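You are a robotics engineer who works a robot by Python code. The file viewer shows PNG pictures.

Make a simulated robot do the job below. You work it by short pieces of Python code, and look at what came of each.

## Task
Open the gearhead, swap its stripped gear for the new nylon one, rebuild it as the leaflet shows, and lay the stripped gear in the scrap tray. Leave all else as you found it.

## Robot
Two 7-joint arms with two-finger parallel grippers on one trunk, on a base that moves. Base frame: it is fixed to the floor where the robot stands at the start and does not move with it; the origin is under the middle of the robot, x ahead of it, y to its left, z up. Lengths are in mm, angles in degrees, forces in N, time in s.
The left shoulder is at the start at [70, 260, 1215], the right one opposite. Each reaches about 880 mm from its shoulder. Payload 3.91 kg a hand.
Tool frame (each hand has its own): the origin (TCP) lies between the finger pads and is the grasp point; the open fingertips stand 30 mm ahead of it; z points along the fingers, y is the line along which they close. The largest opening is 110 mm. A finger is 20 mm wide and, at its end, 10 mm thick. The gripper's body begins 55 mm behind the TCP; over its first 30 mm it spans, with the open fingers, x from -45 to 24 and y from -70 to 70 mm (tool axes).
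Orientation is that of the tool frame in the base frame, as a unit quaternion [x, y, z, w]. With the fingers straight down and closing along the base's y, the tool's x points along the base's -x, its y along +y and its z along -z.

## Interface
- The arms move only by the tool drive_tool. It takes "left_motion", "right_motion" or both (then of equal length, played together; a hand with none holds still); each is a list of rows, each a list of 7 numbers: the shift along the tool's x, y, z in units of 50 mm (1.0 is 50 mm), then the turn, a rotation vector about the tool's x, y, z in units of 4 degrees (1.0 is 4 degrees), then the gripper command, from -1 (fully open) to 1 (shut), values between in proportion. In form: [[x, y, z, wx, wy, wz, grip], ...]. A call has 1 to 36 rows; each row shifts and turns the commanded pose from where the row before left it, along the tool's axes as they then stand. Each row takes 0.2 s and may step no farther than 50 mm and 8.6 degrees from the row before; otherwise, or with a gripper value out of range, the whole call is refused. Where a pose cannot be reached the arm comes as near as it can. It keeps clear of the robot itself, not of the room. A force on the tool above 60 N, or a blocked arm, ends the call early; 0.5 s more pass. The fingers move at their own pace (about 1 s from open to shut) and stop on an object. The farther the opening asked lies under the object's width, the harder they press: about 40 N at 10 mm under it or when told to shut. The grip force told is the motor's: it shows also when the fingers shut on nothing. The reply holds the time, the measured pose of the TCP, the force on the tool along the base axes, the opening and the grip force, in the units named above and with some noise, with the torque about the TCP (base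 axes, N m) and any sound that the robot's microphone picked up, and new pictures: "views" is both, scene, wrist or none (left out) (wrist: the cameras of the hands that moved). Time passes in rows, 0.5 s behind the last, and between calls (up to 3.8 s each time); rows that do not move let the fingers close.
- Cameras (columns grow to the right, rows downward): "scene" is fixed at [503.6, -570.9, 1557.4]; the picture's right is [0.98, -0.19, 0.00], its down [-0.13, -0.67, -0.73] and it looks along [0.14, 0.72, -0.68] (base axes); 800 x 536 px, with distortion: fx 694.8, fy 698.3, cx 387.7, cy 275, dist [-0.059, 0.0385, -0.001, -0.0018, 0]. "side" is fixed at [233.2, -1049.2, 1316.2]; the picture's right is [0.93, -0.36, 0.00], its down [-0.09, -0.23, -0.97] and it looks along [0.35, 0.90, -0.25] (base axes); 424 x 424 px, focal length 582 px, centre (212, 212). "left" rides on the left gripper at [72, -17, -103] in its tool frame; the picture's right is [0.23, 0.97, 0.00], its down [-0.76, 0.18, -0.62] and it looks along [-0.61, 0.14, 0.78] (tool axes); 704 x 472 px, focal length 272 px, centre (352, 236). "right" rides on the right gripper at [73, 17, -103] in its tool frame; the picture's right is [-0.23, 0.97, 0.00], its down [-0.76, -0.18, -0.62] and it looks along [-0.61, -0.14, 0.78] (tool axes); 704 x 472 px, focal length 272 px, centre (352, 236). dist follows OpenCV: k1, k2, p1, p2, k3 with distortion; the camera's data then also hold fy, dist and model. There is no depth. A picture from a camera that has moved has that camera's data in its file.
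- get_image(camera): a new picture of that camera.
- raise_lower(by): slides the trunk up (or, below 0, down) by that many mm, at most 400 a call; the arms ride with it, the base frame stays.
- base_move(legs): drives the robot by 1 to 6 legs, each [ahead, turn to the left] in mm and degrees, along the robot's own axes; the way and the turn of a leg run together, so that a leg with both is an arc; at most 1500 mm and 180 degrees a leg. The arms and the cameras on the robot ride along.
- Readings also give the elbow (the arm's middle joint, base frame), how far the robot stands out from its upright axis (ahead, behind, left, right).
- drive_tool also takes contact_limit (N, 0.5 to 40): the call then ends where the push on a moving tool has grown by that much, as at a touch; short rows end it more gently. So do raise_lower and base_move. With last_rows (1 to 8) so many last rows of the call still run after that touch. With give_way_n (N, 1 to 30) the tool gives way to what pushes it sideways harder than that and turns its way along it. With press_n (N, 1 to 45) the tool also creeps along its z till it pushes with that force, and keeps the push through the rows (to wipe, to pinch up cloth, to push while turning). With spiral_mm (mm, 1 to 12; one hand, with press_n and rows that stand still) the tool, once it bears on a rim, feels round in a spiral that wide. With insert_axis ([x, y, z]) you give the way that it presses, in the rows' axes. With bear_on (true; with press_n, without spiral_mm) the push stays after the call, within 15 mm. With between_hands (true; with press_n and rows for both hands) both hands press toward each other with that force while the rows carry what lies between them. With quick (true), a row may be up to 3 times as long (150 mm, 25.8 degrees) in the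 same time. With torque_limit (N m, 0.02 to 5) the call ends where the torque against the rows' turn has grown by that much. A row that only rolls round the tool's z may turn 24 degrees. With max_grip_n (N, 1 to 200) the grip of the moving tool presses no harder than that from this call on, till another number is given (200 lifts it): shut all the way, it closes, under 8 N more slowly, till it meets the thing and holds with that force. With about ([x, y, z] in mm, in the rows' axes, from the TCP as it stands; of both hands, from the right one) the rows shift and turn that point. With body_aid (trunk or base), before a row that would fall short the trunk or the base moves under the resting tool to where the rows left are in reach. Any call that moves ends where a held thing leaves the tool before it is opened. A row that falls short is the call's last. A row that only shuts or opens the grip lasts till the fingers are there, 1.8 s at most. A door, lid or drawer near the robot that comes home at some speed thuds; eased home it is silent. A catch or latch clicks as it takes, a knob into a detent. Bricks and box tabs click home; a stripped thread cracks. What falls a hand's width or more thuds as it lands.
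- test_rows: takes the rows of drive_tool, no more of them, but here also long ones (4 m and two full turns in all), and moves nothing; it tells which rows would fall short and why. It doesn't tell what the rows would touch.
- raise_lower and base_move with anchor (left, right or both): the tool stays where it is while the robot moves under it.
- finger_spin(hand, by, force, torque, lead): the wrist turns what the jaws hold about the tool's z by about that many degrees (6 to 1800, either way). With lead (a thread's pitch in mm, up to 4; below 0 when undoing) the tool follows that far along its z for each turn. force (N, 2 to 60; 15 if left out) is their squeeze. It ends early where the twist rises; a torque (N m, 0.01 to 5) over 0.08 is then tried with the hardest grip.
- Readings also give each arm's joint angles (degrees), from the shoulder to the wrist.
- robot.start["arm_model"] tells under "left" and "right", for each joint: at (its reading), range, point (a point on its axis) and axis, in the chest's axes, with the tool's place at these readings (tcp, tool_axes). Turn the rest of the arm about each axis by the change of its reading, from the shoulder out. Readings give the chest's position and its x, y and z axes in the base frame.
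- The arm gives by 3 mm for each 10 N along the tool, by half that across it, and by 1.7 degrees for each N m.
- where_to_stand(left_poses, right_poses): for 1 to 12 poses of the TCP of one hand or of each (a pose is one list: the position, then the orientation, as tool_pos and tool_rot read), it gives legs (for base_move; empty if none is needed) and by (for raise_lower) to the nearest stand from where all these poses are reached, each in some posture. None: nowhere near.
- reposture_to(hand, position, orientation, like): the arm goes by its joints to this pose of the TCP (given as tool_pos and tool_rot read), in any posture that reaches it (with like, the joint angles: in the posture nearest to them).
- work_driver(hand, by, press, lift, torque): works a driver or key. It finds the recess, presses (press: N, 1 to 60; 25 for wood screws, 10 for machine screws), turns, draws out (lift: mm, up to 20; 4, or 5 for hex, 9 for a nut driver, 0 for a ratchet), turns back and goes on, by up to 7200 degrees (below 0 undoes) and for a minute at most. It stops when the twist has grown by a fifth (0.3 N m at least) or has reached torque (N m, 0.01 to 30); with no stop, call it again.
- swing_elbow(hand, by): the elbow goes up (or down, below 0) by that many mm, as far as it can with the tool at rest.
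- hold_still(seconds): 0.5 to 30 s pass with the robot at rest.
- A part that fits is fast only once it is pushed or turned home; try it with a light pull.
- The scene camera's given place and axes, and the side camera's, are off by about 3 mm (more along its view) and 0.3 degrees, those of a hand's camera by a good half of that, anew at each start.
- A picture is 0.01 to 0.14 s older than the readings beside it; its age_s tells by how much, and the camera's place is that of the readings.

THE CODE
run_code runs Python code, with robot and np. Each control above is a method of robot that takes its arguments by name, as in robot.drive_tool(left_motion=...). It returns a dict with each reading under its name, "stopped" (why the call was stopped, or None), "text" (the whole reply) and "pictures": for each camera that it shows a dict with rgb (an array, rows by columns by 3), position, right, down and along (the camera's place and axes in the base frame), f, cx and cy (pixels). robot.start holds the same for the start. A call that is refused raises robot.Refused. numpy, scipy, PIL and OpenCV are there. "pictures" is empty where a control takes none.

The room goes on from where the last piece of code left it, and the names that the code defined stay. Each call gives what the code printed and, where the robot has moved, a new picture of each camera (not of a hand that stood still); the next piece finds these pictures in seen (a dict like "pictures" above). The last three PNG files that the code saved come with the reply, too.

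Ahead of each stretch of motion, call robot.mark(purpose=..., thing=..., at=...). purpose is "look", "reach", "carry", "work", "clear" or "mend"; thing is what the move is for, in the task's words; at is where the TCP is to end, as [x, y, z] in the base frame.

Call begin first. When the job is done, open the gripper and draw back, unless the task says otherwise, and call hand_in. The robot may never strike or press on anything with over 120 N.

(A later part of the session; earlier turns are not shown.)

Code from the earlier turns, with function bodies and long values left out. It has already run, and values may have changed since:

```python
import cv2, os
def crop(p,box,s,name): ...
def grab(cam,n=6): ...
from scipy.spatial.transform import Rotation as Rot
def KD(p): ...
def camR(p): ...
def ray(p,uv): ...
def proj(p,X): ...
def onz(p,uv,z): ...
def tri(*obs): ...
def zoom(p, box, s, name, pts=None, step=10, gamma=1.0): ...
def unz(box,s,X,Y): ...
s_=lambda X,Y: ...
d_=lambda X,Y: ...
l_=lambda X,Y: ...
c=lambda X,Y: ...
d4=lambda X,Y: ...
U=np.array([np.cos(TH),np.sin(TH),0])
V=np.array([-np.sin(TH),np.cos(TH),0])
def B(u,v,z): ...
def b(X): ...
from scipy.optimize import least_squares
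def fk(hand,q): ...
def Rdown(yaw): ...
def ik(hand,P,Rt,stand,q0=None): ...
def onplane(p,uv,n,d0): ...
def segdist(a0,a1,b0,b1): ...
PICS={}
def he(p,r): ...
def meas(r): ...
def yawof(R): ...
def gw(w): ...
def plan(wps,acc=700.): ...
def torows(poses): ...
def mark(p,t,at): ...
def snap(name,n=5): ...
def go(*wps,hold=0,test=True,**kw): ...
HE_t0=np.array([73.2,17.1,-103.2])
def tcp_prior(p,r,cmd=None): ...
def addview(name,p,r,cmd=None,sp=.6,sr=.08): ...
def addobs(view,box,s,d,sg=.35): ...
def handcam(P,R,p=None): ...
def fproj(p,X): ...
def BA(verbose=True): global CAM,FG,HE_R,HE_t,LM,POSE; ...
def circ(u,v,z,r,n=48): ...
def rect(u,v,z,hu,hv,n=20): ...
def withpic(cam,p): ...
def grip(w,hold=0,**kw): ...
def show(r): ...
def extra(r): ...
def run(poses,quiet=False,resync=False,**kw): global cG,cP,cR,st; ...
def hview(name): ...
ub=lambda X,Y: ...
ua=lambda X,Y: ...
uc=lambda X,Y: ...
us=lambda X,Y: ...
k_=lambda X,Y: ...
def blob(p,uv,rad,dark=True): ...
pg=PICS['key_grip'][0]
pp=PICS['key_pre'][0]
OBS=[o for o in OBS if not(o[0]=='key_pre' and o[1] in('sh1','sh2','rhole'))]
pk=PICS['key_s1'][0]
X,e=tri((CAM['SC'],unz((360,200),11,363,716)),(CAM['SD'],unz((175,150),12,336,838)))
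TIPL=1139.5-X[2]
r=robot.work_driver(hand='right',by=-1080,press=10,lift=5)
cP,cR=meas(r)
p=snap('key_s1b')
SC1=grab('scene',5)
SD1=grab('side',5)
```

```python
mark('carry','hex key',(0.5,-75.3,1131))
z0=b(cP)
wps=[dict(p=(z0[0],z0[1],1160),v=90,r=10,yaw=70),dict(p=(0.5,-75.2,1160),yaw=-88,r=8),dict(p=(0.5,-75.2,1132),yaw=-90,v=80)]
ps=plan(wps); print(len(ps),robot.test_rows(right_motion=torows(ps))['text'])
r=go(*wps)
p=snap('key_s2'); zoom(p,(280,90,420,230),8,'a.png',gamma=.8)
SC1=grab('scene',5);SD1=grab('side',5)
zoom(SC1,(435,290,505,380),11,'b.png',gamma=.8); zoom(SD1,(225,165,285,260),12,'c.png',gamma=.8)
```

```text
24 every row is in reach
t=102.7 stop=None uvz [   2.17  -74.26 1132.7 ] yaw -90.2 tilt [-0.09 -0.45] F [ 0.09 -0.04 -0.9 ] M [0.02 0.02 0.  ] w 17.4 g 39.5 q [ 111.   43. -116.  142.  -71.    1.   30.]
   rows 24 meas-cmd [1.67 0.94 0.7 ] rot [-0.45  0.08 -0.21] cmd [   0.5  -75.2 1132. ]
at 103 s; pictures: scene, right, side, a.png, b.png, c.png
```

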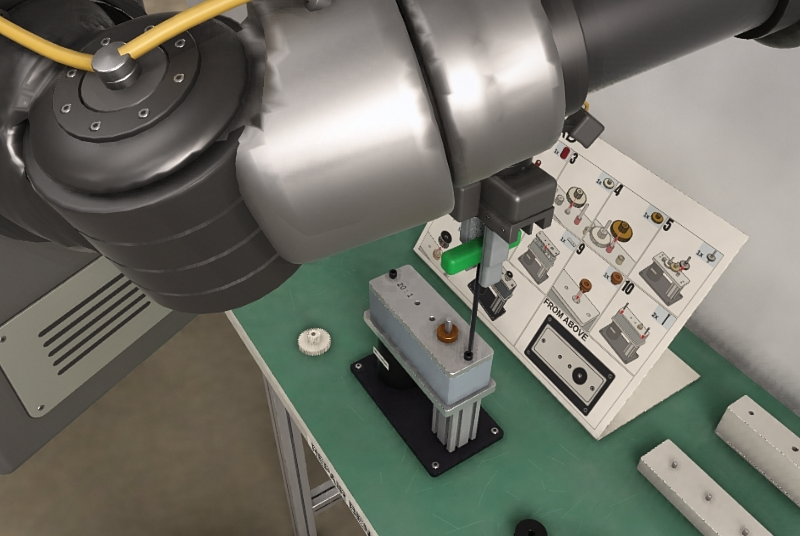

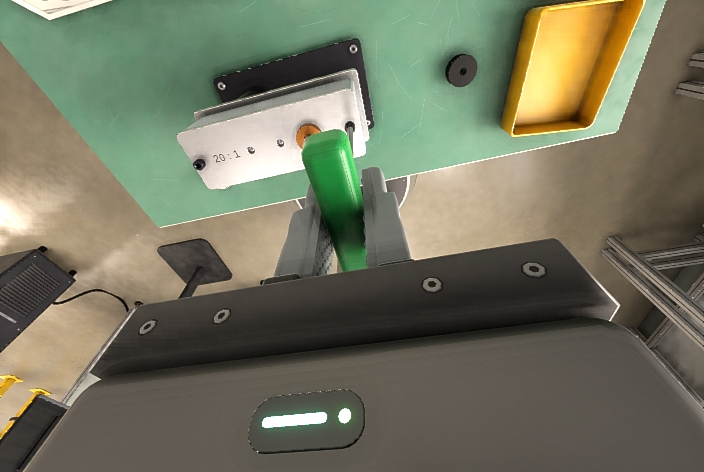

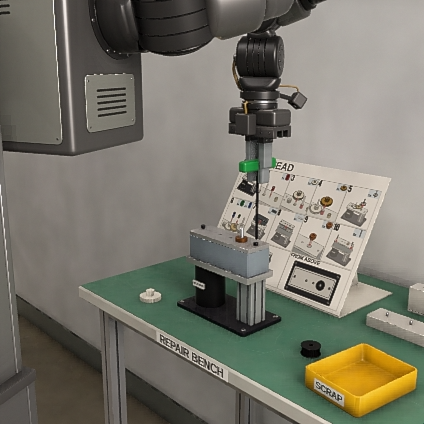

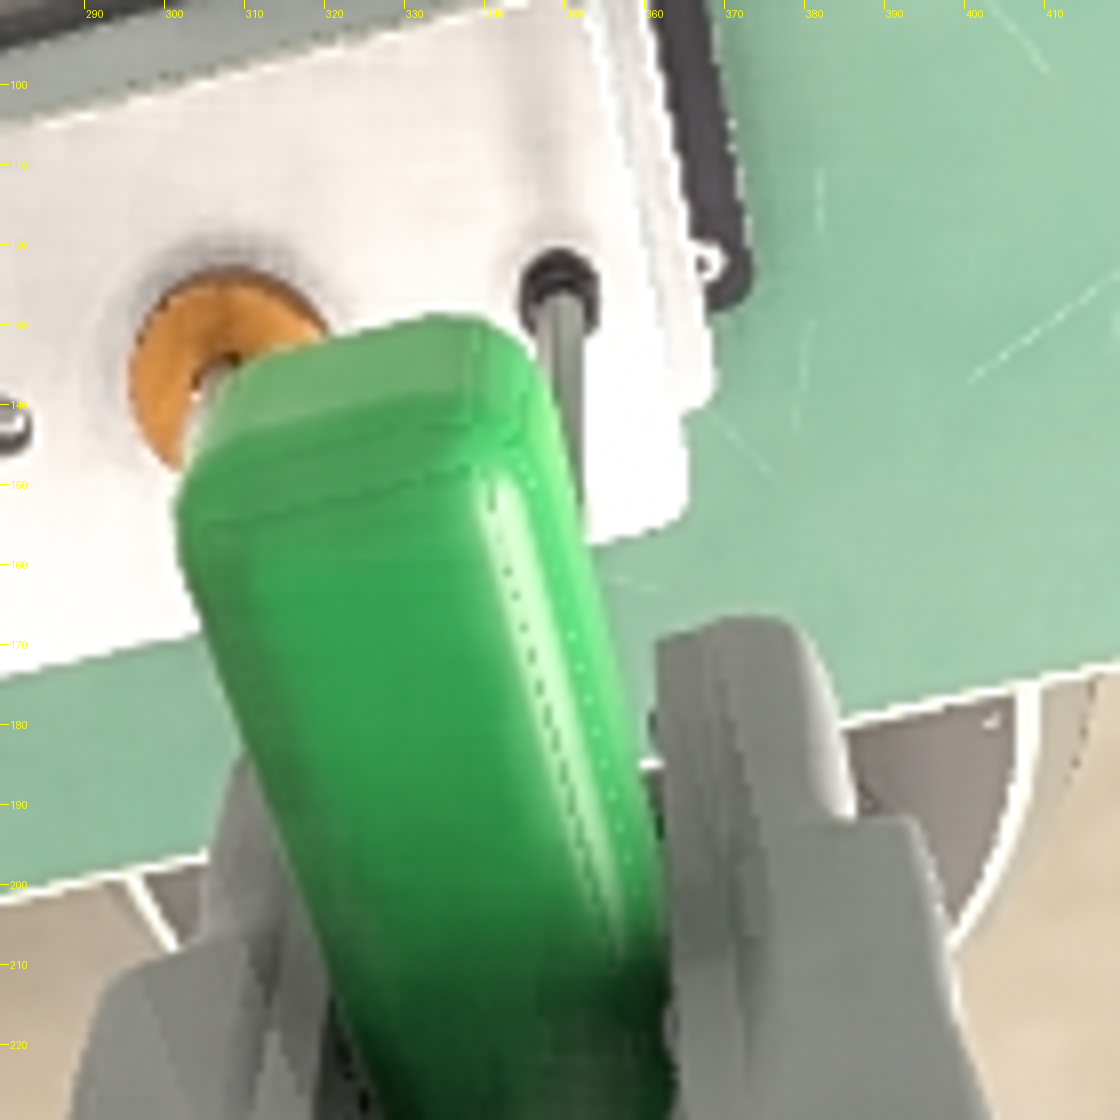

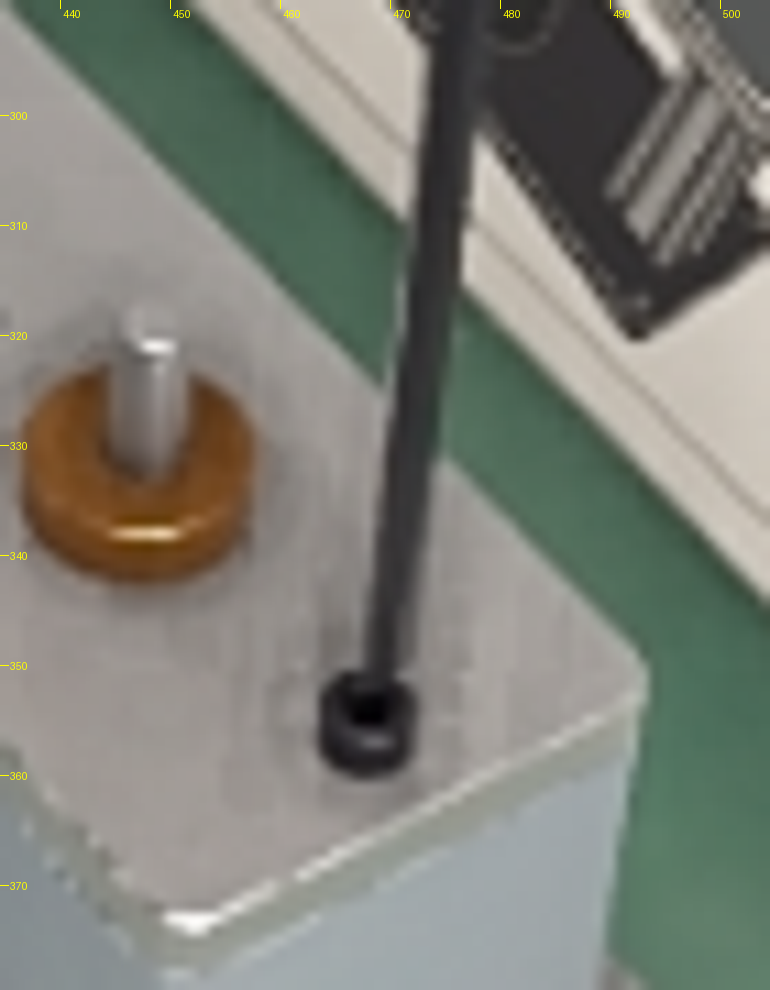

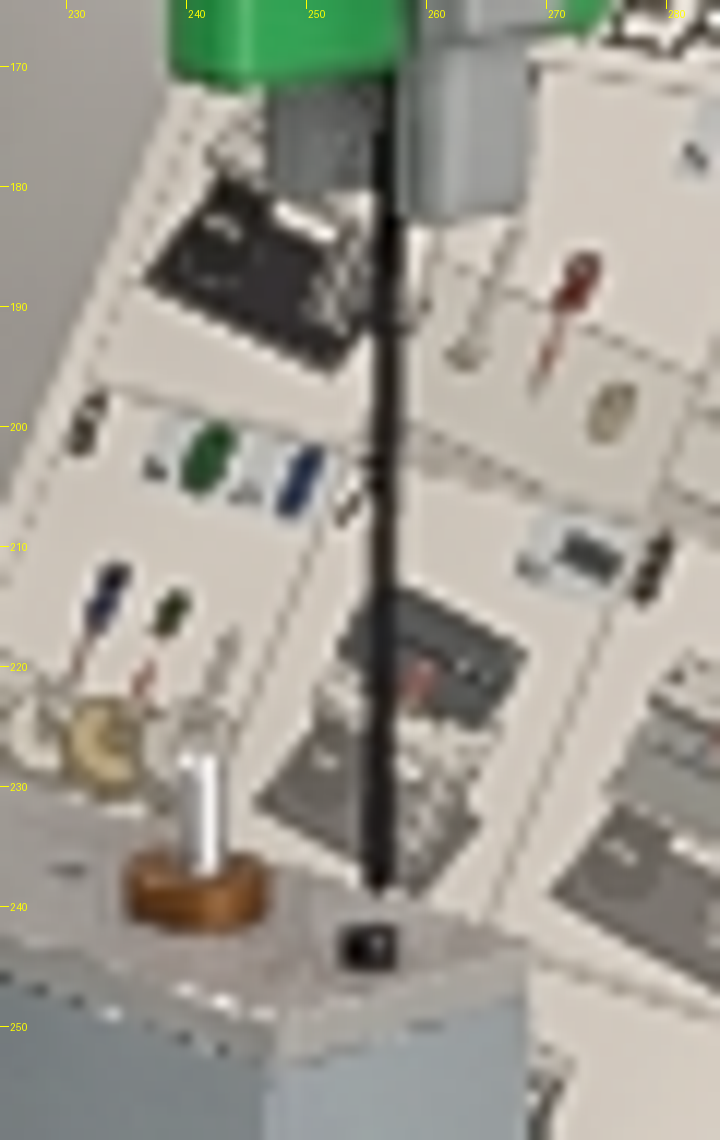

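```python
X,e=tri((CAM['SC'],unz((435,290),11,381,664)),(CAM['SD'],unz((225,165),12,378,885))); print('tip',b(X),e)
hv=hview('key_s2'); a1=b(onz(hv,unz((280,90),8,563,305),993.6)); a2=b(onz(hv,unz((280,90),8,560,300),986.4)); print(a1,a2,a1-a2)
mark('work','cover screw',(0.5,-75.4,1126))
c0=b(cP)
r=go(dict(p=(c0[0]-1.6,c0[1]-0.1,c0[2]-2.5),v=40))
r=robot.work_driver(hand='right',by=-200,press=10,lift=5); st=r; show(r); extra(r)
cP,cR=meas(r)
p=snap('key_s2b'); zoom(p,(280,90,420,230),8,'a.png',gamma=.8)
SC1=grab('scene',5);SD1=grab('side',5)
zoom(SC1,(435,290,505,380),11,'b.png',gamma=.8); zoom(SD1,(225,165,285,260),12,'c.png',gamma=.8)
```

```text
tip [ -1.58 -77.97 995.02] [array([0., 0.]), array([-0., -0.])]
[  0.53 -75.68 993.6 ] [ -1.   -74.96 986.4 ] [ 1.53 -0.72  7.2 ]
t=103.2 stop=None uvz [   0.81  -75.02 1130.8 ] yaw -90.2 tilt [-0.06 -0.34] F [ 0.76  0.03 -0.7 ] M [0.01 0.04 0.  ] w 17.4 g 40.2 q [ 110.   42. -116.  142.  -71.    0.   30.]
   rows 1 meas-cmd [1.91 0.28 1.3 ] rot [-0.34  0.06 -0.21] cmd [  -1.1  -75.3 1129.5]
t=139.7 stop=None uvz [   0.44  -75.95 1128.9 ] yaw -55.4 tilt [0.42 0.39] F [ 0.13  0.06 -0.8 ] M [0.01 0.01 0.02] w 17.4 g 40.1 q [ 108.   43. -114.  143.  -72.   -1.   -4.]
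   TEXT ['turned: -199.0']
at 140 s; pictures: scene, right, side, a.png, b.png, c.png
```

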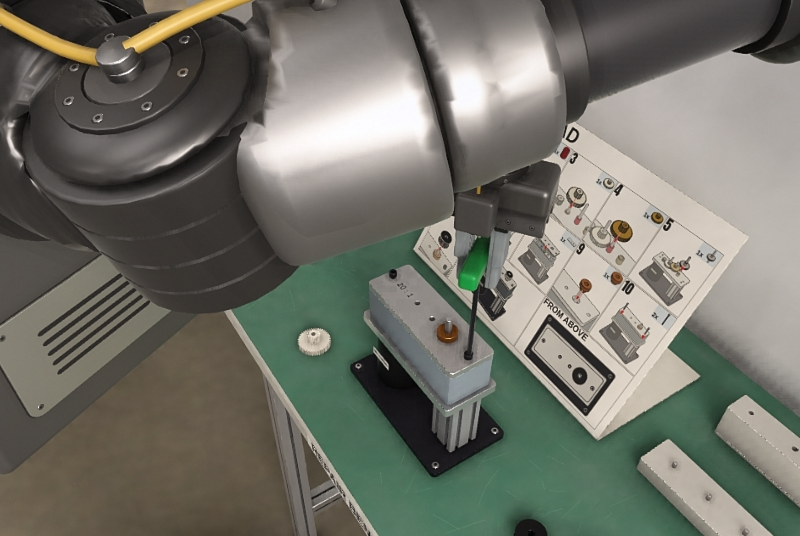

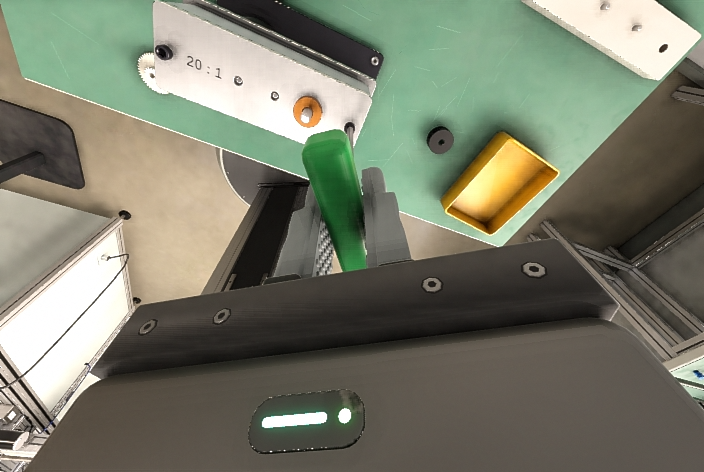

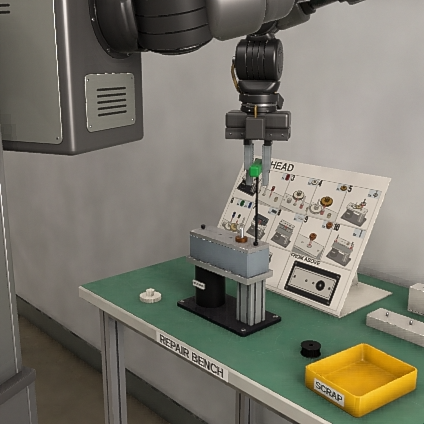

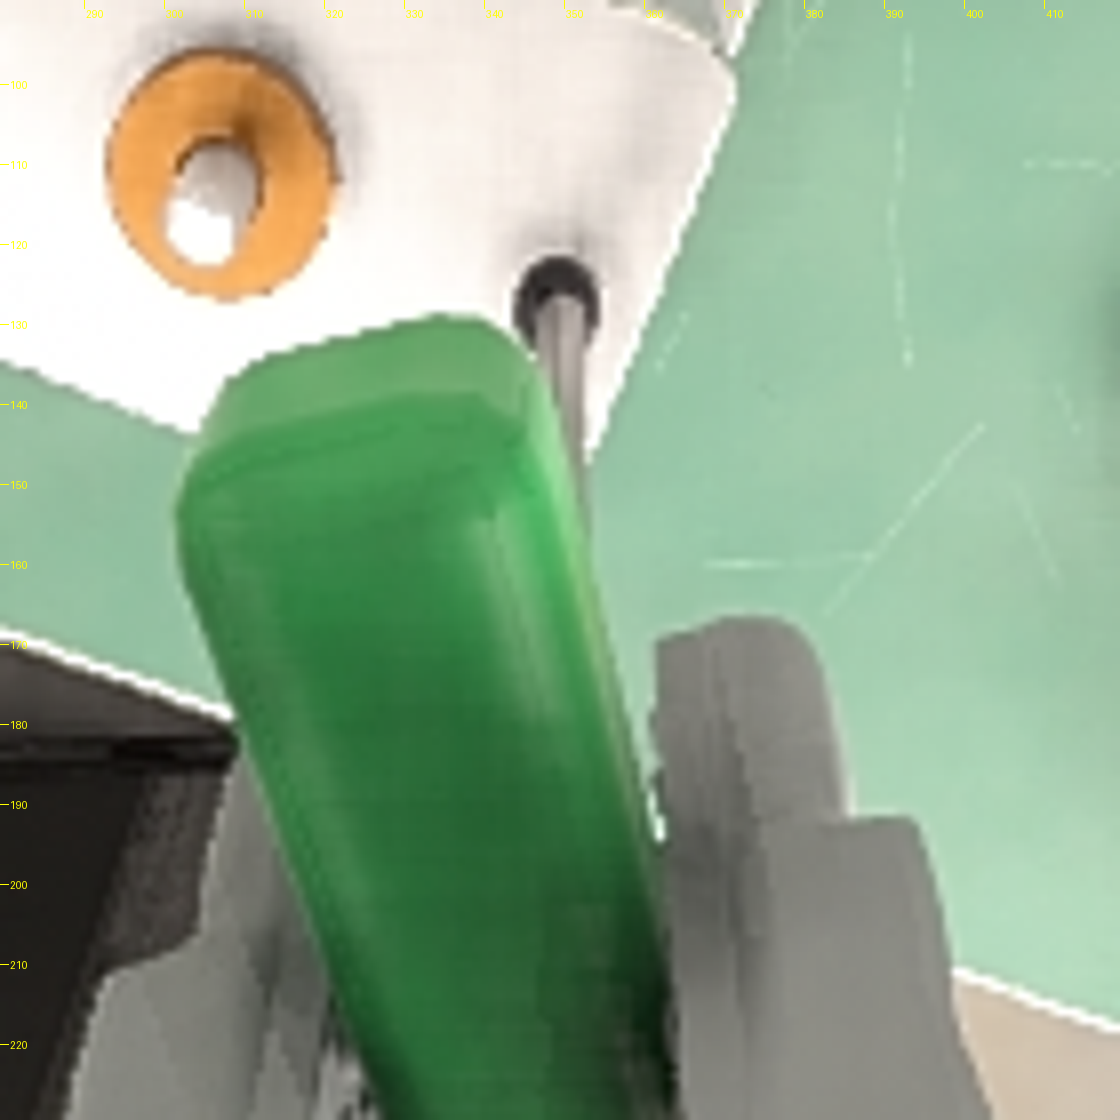

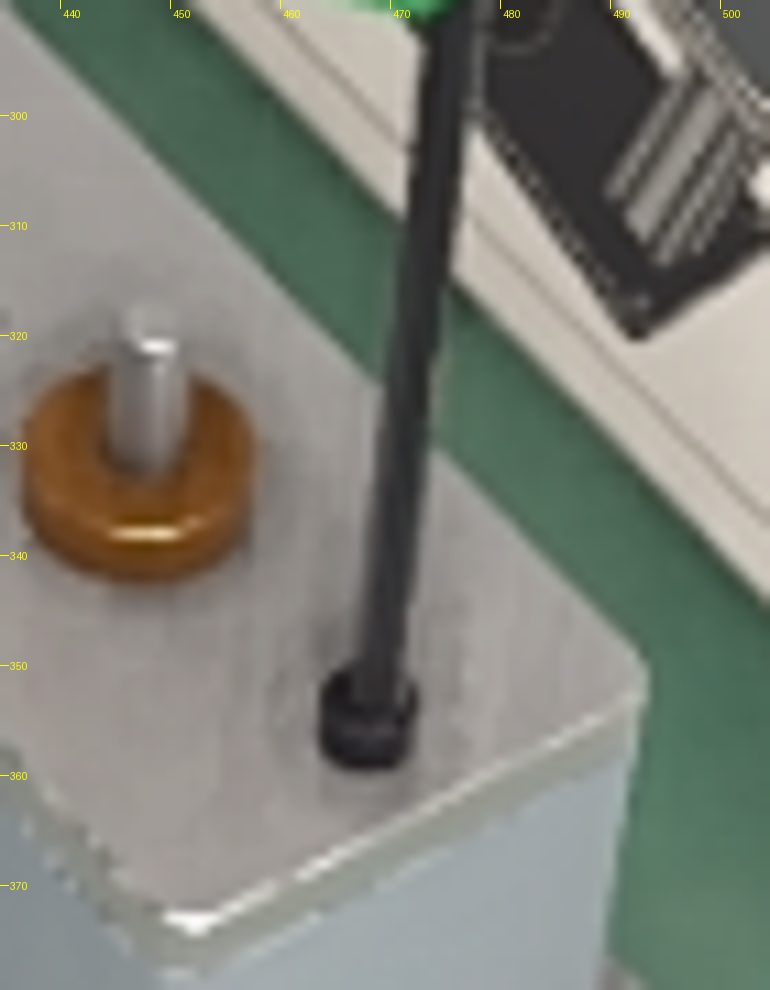

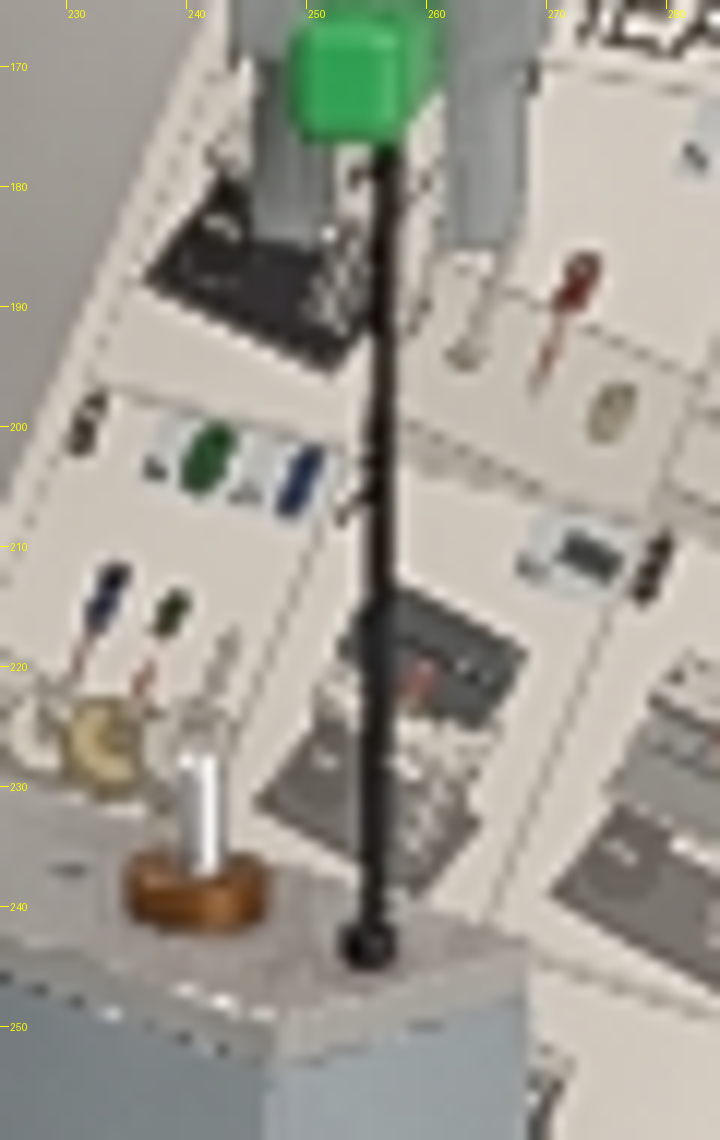

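```python
mark('carry','hex key',(299.8,-262,963))
c0=b(cP)
r=go(dict(p=(c0[0],c0[1],1147),v=90,r=10),dict(p=(130,-245,1140),yaw=-88,r=90),dict(p=(299.5,-262,1045),yaw=-90,r=22),dict(p=(299.5,-262,1017),v=80))
p=snap('key_back'); zoom(p,(290,90,430,190),9,'a.png',gamma=.8)
SC1=grab('scene',5)
zoom(SC1,(725,360,800,430),11,'b.png',gamma=.8)
```

```text
t=142.8 stop=None uvz [ 297.82 -262.41 1018.2 ] yaw -90.2 tilt [ 0.3  -0.29] F [ 0.64 -0.57 -1.6 ] M [-0.02  0.02  0.01] w 17.4 g 40.5 q [  91.   49. -122.   58.  -63.   16.  -54.]
   rows 13 meas-cmd [-1.68 -0.41  1.2 ] rot [-0.29 -0.3  -0.21] cmd [ 299.5 -262.  1017. ]
at 143 s; pictures: scene, right, side, a.png, b.png
```

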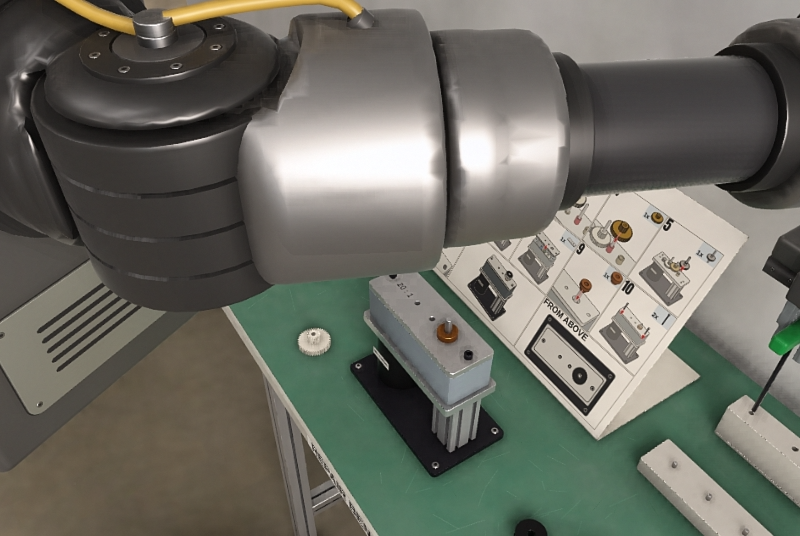

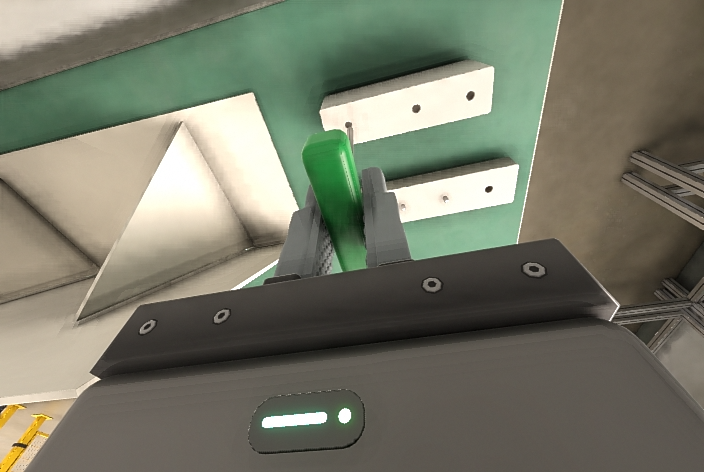

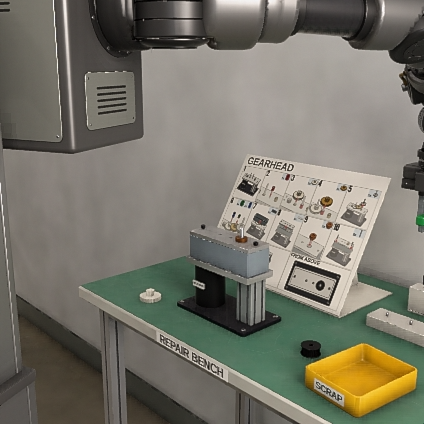

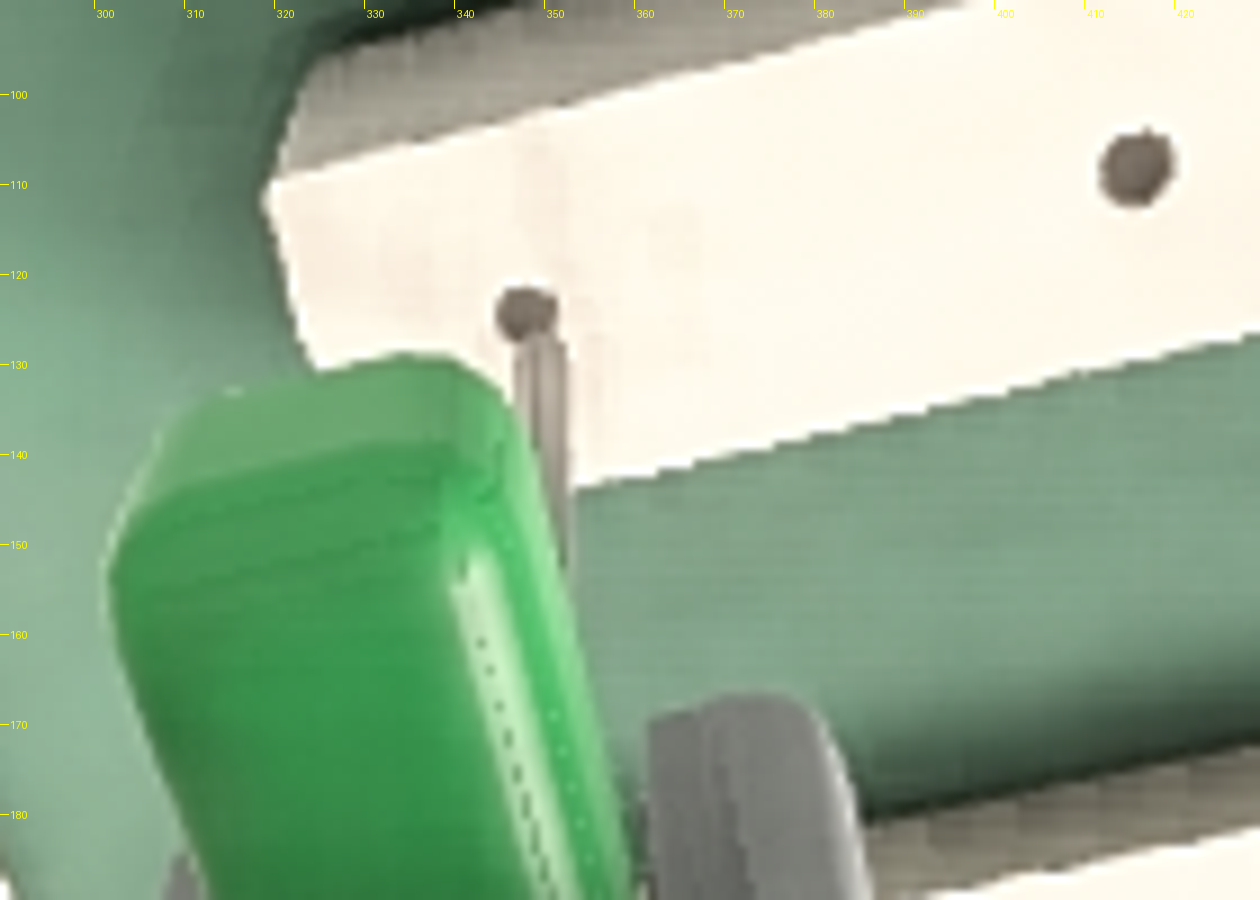

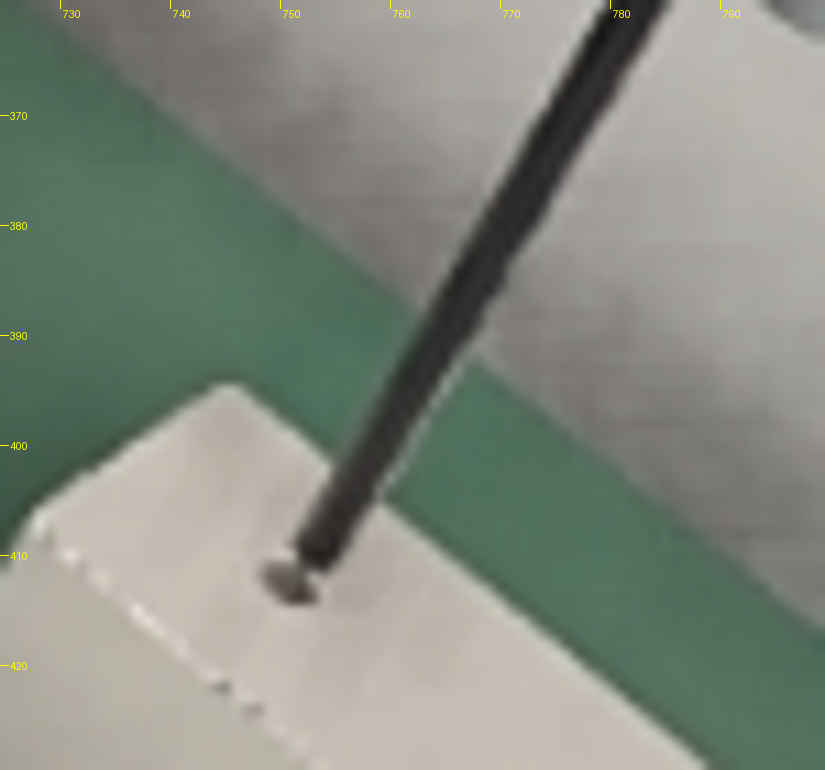

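```python
hv=hview('key_back'); a1=b(onz(hv,unz((290,90),9,540,353),879)); a2=b(onz(hv,unz((290,90),9,527,313),871.2)); print(a1,a2,a1-a2)
print('SC',b(onz(CAM['SC'],unz((725,360),11,316,553),879))-b(onz(CAM['SC'],unz((725,360),11,289,583),871.2)))
d=a1-a2
c0=b(cP); print(c0)
du,dv=-d[0],-d[1]
r=go(dict(p=(c0[0]+du,c0[1]+dv,c0[2]-4),v=25),dict(p=(c0[0]+du,c0[1]+dv,958),v=25),contact_limit=5)
p=snap('key_in')
```

```text
[ 297.25 -262.45  879.  ] [ 298.96 -261.5   871.2 ] [-1.71 -0.95  7.8 ]
SC [-1.36 -1.19  7.8 ]
[ 299.5 -262.  1017. ]
t=146.1 stop=stopped in row 13 (right hand): the force on the tool changed by as much as was asked; the commanded pose now lies on the row's line, as far along as the tool got uvz [ 300.41 -260.73  963.3 ] yaw -90.2 tilt [-0.16 -0.2 ] F [0.15 0.37 0.5 ] M [0.09 0.04 0.03] w 17.4 g 39.7 q [  83.   45. -122.   49.  -58.   19.  -55.]
   rows 13 meas-cmd [-0.8   0.32  5.3 ] rot [-0.2   0.15 -0.21] cmd [ 301.21 -261.05  963.3 ]
   TEXT ["stopped in row 13 (right hand): the force on the tool changed by as much as was asked; the commanded pose now lies on the row's line, as far along as the tool got"]
at 146 s; pictures: scene, right, side
```

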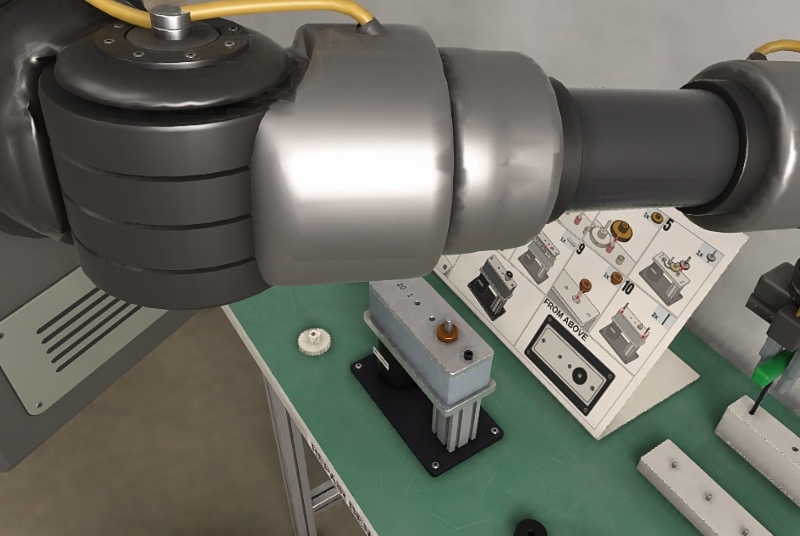

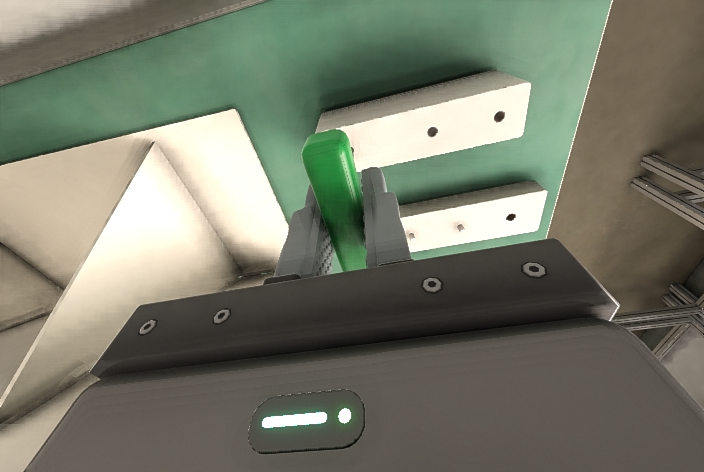

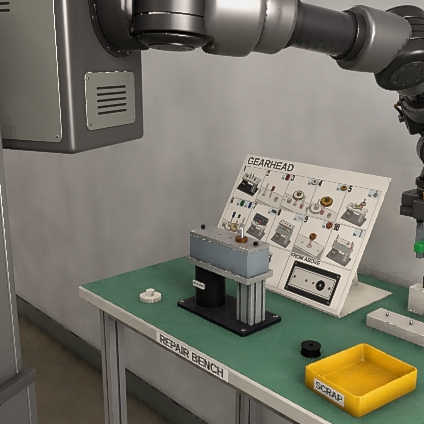

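```python
def filt(gp=.35,gr=.4):
    global cP,cR
    P,R=meas(st); cP=cP+gp*(P-cP); cR=Rot.from_rotvec(gr*Rot.from_matrix(R@cR.T).as_rotvec()).as_matrix()@cR
KEYREST=b(meas(st)[0]); filt(.4,.6)
mark('clear','hex key',(300,-261,1025))
r=grip(34,quiet=True); p=snap('key_rel'); filt()
mark('reach','cover screw',(-0.6,-75.5,1025))
c0=b(cP)
r=go(dict(p=(c0[0],c0[1],1035),v=150,r=25),dict(p=(170,-250,1050),yaw=-70,r=70),dict(p=(-0.6,-75.5,1052),yaw=0,w=20,r=18),dict(p=(-0.6,-75.5,1025),v=100))
p=snap('s2_pre'); zoom(p,(280,90,420,230),8,'a.png',gamma=.8)
zoom(grab('scene',4),(700,320,800,440),7,'b.png',gamma=.8)
```

```text
t=150.5 stop=None uvz [  -1.97  -76.62 1023.7 ] yaw -0.1 tilt [0.41 0.  ] F [0.17 0.15 0.3 ] M [ 0.   -0.04 -0.01] w 20.1 g 0.2 q [  92.   42. -119.  134.  -69.  -18.  -67.]
   rows 17 meas-cmd [-1.37 -1.12 -1.3 ] rot [ 0.   -0.41 -0.11] cmd [  -0.6  -75.5 1025. ]
at 151 s; pictures: scene, right, side, a.png, b.png
```

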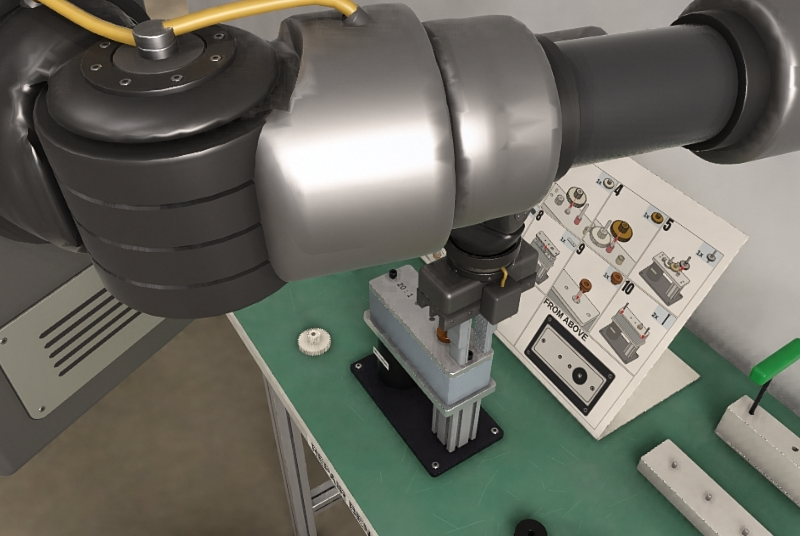

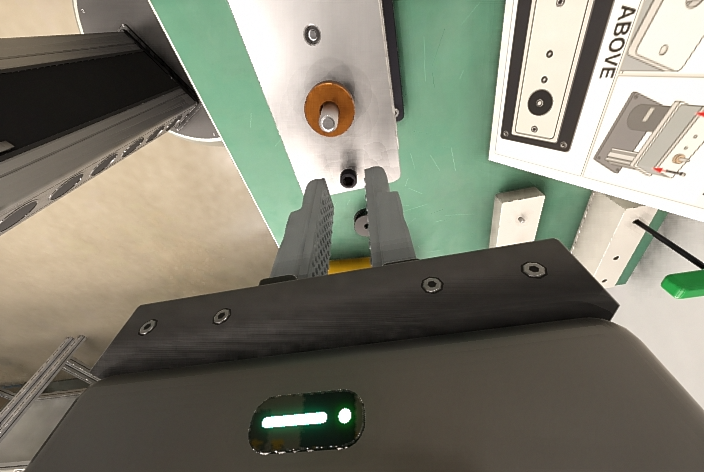

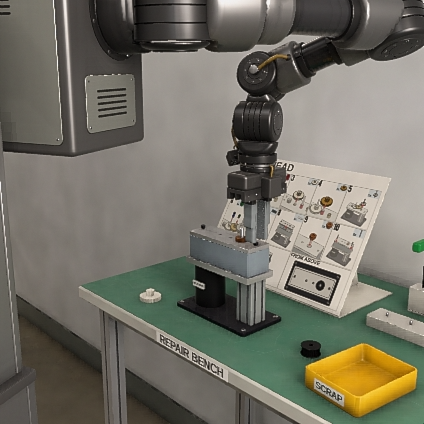

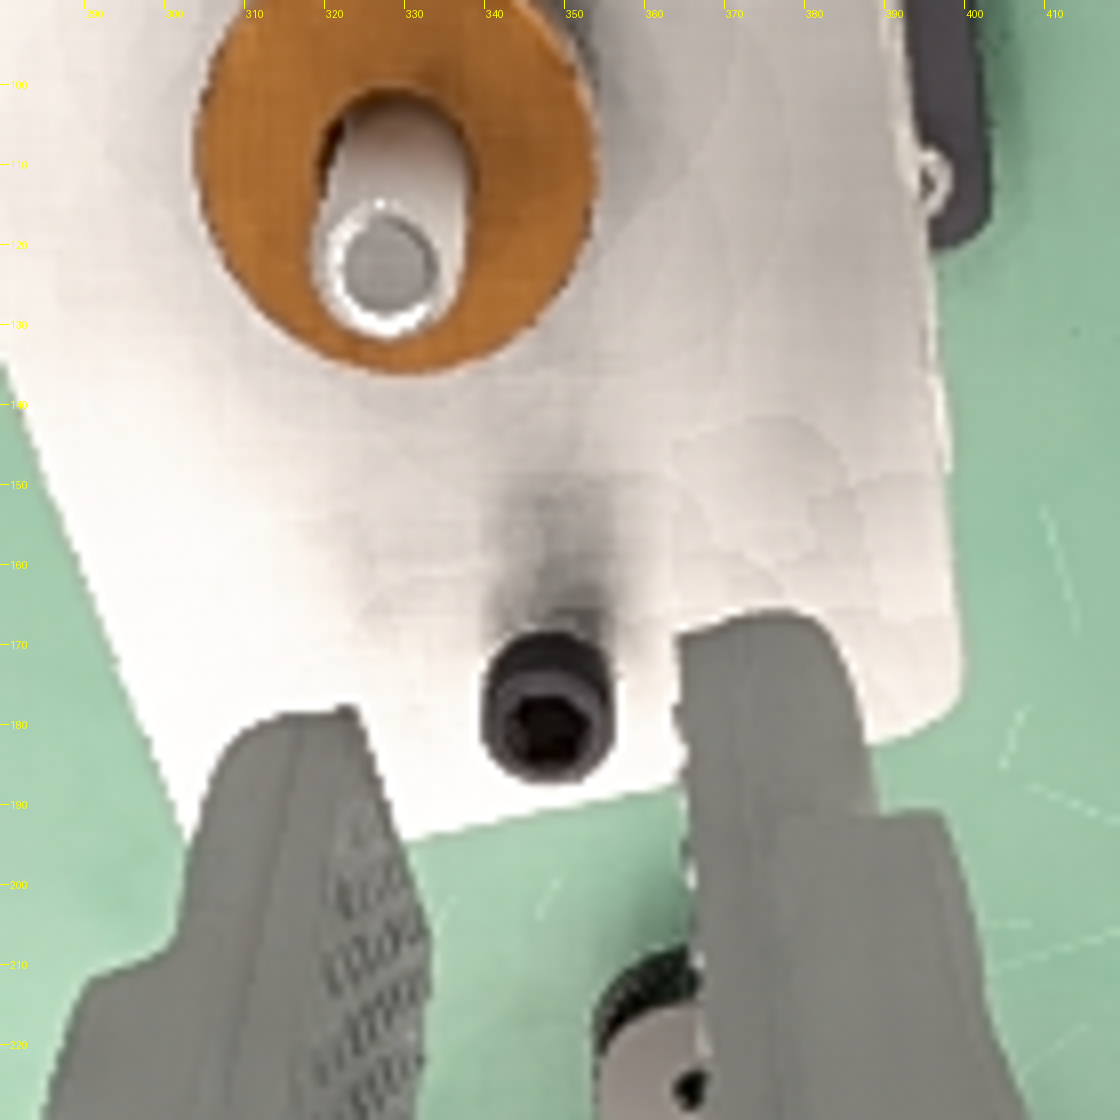

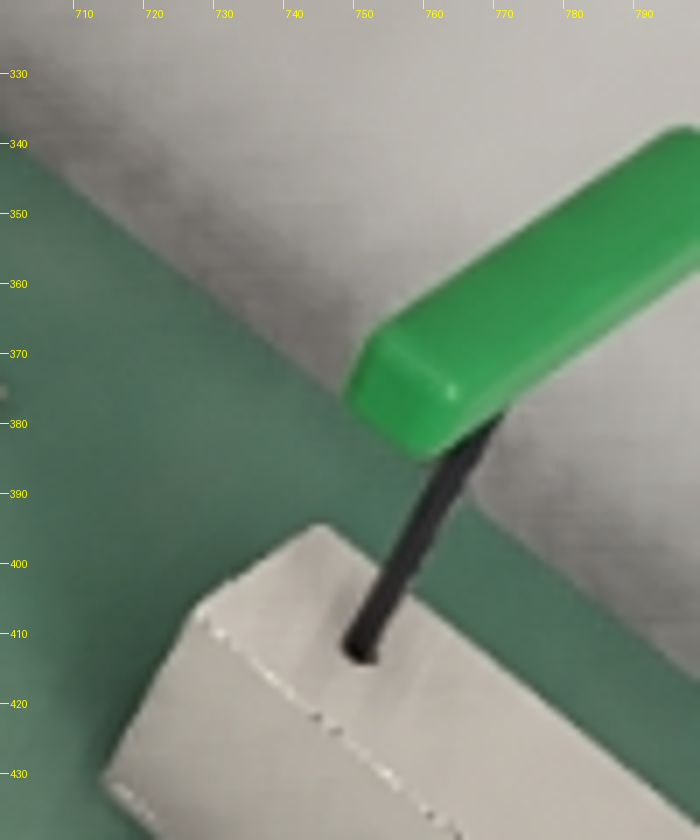

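```python
def loc(name,obs,sp=.8,sr=.15,verbose=True):
    """obs: list of (world point, uv, sigma)"""
    p,r,_,_=PICS[name]; P0,R0_=tcp_prior(p,r)
    def f(x):
        c=handcam(P0+x[:3],Rot.from_rotvec(np.radians(x[3:])).as_matrix()@R0_,p)
        return np.concatenate([x[:3]/sp,x[3:]/sr]+[(fproj(c,X)[0]-np.array(uv))/sg for X,uv,sg in obs])
    s=least_squares(f,np.zeros(6)); P=P0+s.x[:3]; R=Rot.from_rotvec(np.radians(s.x[3:])).as_matrix()@R0_
    if verbose: print('loc',b(P),'yaw %.2f'%yawof(R),'tilt',np.degrees([R[:,2]@U,R[:,2]@V]),'prior',b(P0),'res',np.round(s.fun[6:],1))
    return P,R,handcam(P,R,p)
p=PICS['s2_pre'][0]; z_=lambda X,Y:unz((280,90),8,X,Y)
hb=blob(p,(312,34),12); print(hb)
P,R,cam=loc('s2_pre',[(LM['holeB'],hb,.5),(LM['shaft'],z_(387,264),.4),(LM['b3'],z_(930,180),.5),(LM['screw2']+[0,0,.5],z_(548,727),.3)])
S=b(onz(cam,z_(548,727),986.8)); print('screw',S)
cP=P; filt(0,.4)
mark('reach','cover screw',(S[0],S[1],1012))
ps=plan([dict(p=(S[0],S[1],1017),v=25),dict(p=(S[0],S[1],1008),v=8)])
r=run(ps,contact_limit=2.5)
```

```text
[311.94  34.61]
loc [  -1.45  -77.54 1023.29] yaw -0.14 tilt [0.32 0.03] prior [  -2.16  -77.13 1023.46] res [ 0.3 -1.4 -0.7  2.5 -1.4  1.2  1.1 -1.7]
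screw [ -0.92 -75.75 986.8 ]
t=152.4 stop=stopped in row 7 (right hand): the force on the tool changed by as much as was asked; the commanded pose now lies on the row's line, as far along as the tool got uvz [  -0.6   -75.33 1012.8 ] yaw -0.1 tilt [0.41 0.  ] F [-0.15 -0.37  0.3 ] M [0.   0.01 0.01] w 20.1 g 0.0 q [  90.   41. -119.  132.  -68.  -19.  -69.]
   rows 8 meas-cmd [0.32 0.42 4.8 ] rot [ 0.   -0.41 -0.07] cmd [  -0.92  -75.75 1012.8 ]
   TEXT ["stopped in row 7 (right hand): the force on the tool changed by as much as was asked; the commanded pose now lies on the row's line, as far along as the tool got"]
at 152 s; pictures: scene, right, side
```

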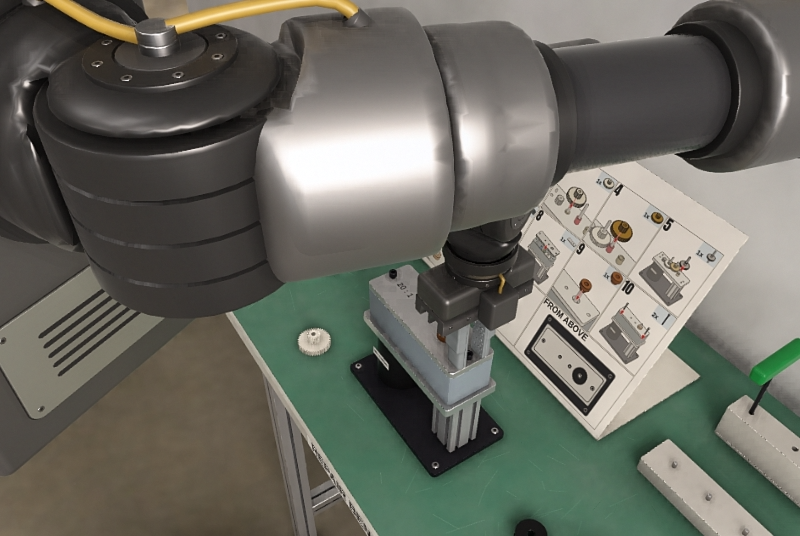

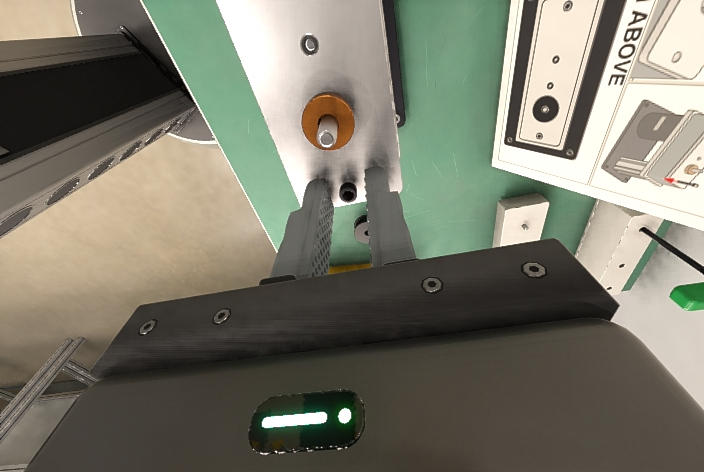

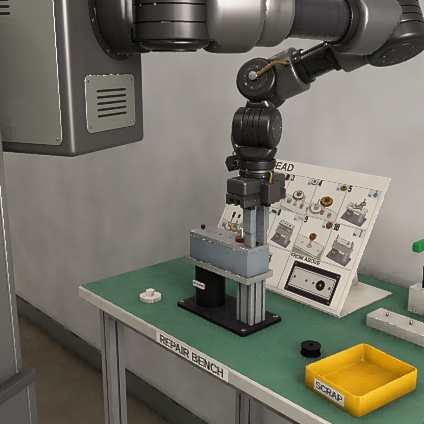

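```python
p=snap('s2_touch'); zoom(p,(280,20,420,230),6,'a.png',gamma=.8)
hb=blob(p,(309.5,44.5),12); print(hb)
def tool_pt(uv,zt):
    """point seen at pixel uv that lies at depth zt along the tool's z, in tool axes"""
    d=HE_R.T@np.array([(uv[0]-352)/271.5,(uv[1]-236)/271.5,1]); return HE_t+d*(zt-HE_t[2])/d[2]
def tool_px(X): return fproj(dict(position=HE_t,right=HE_R[0],down=HE_R[1],along=HE_R[2],f=271.5,cx=352.,cy=236.),np.array(X,float))
a=np.linspace(0,6.283,24); M=np.vstack([np.c_[4.25*np.cos(a),4.25*np.sin(a),0*a+24.5],np.c_[4.25*np.cos(a),4.25*np.sin(a),0*a+29.5]])
zoom(p,(310,160,390,220),14,'b.png',tool_px(M),gamma=.7)
```

```text
[309.3   44.43]
at 152 s; pictures: a.png, b.png
```

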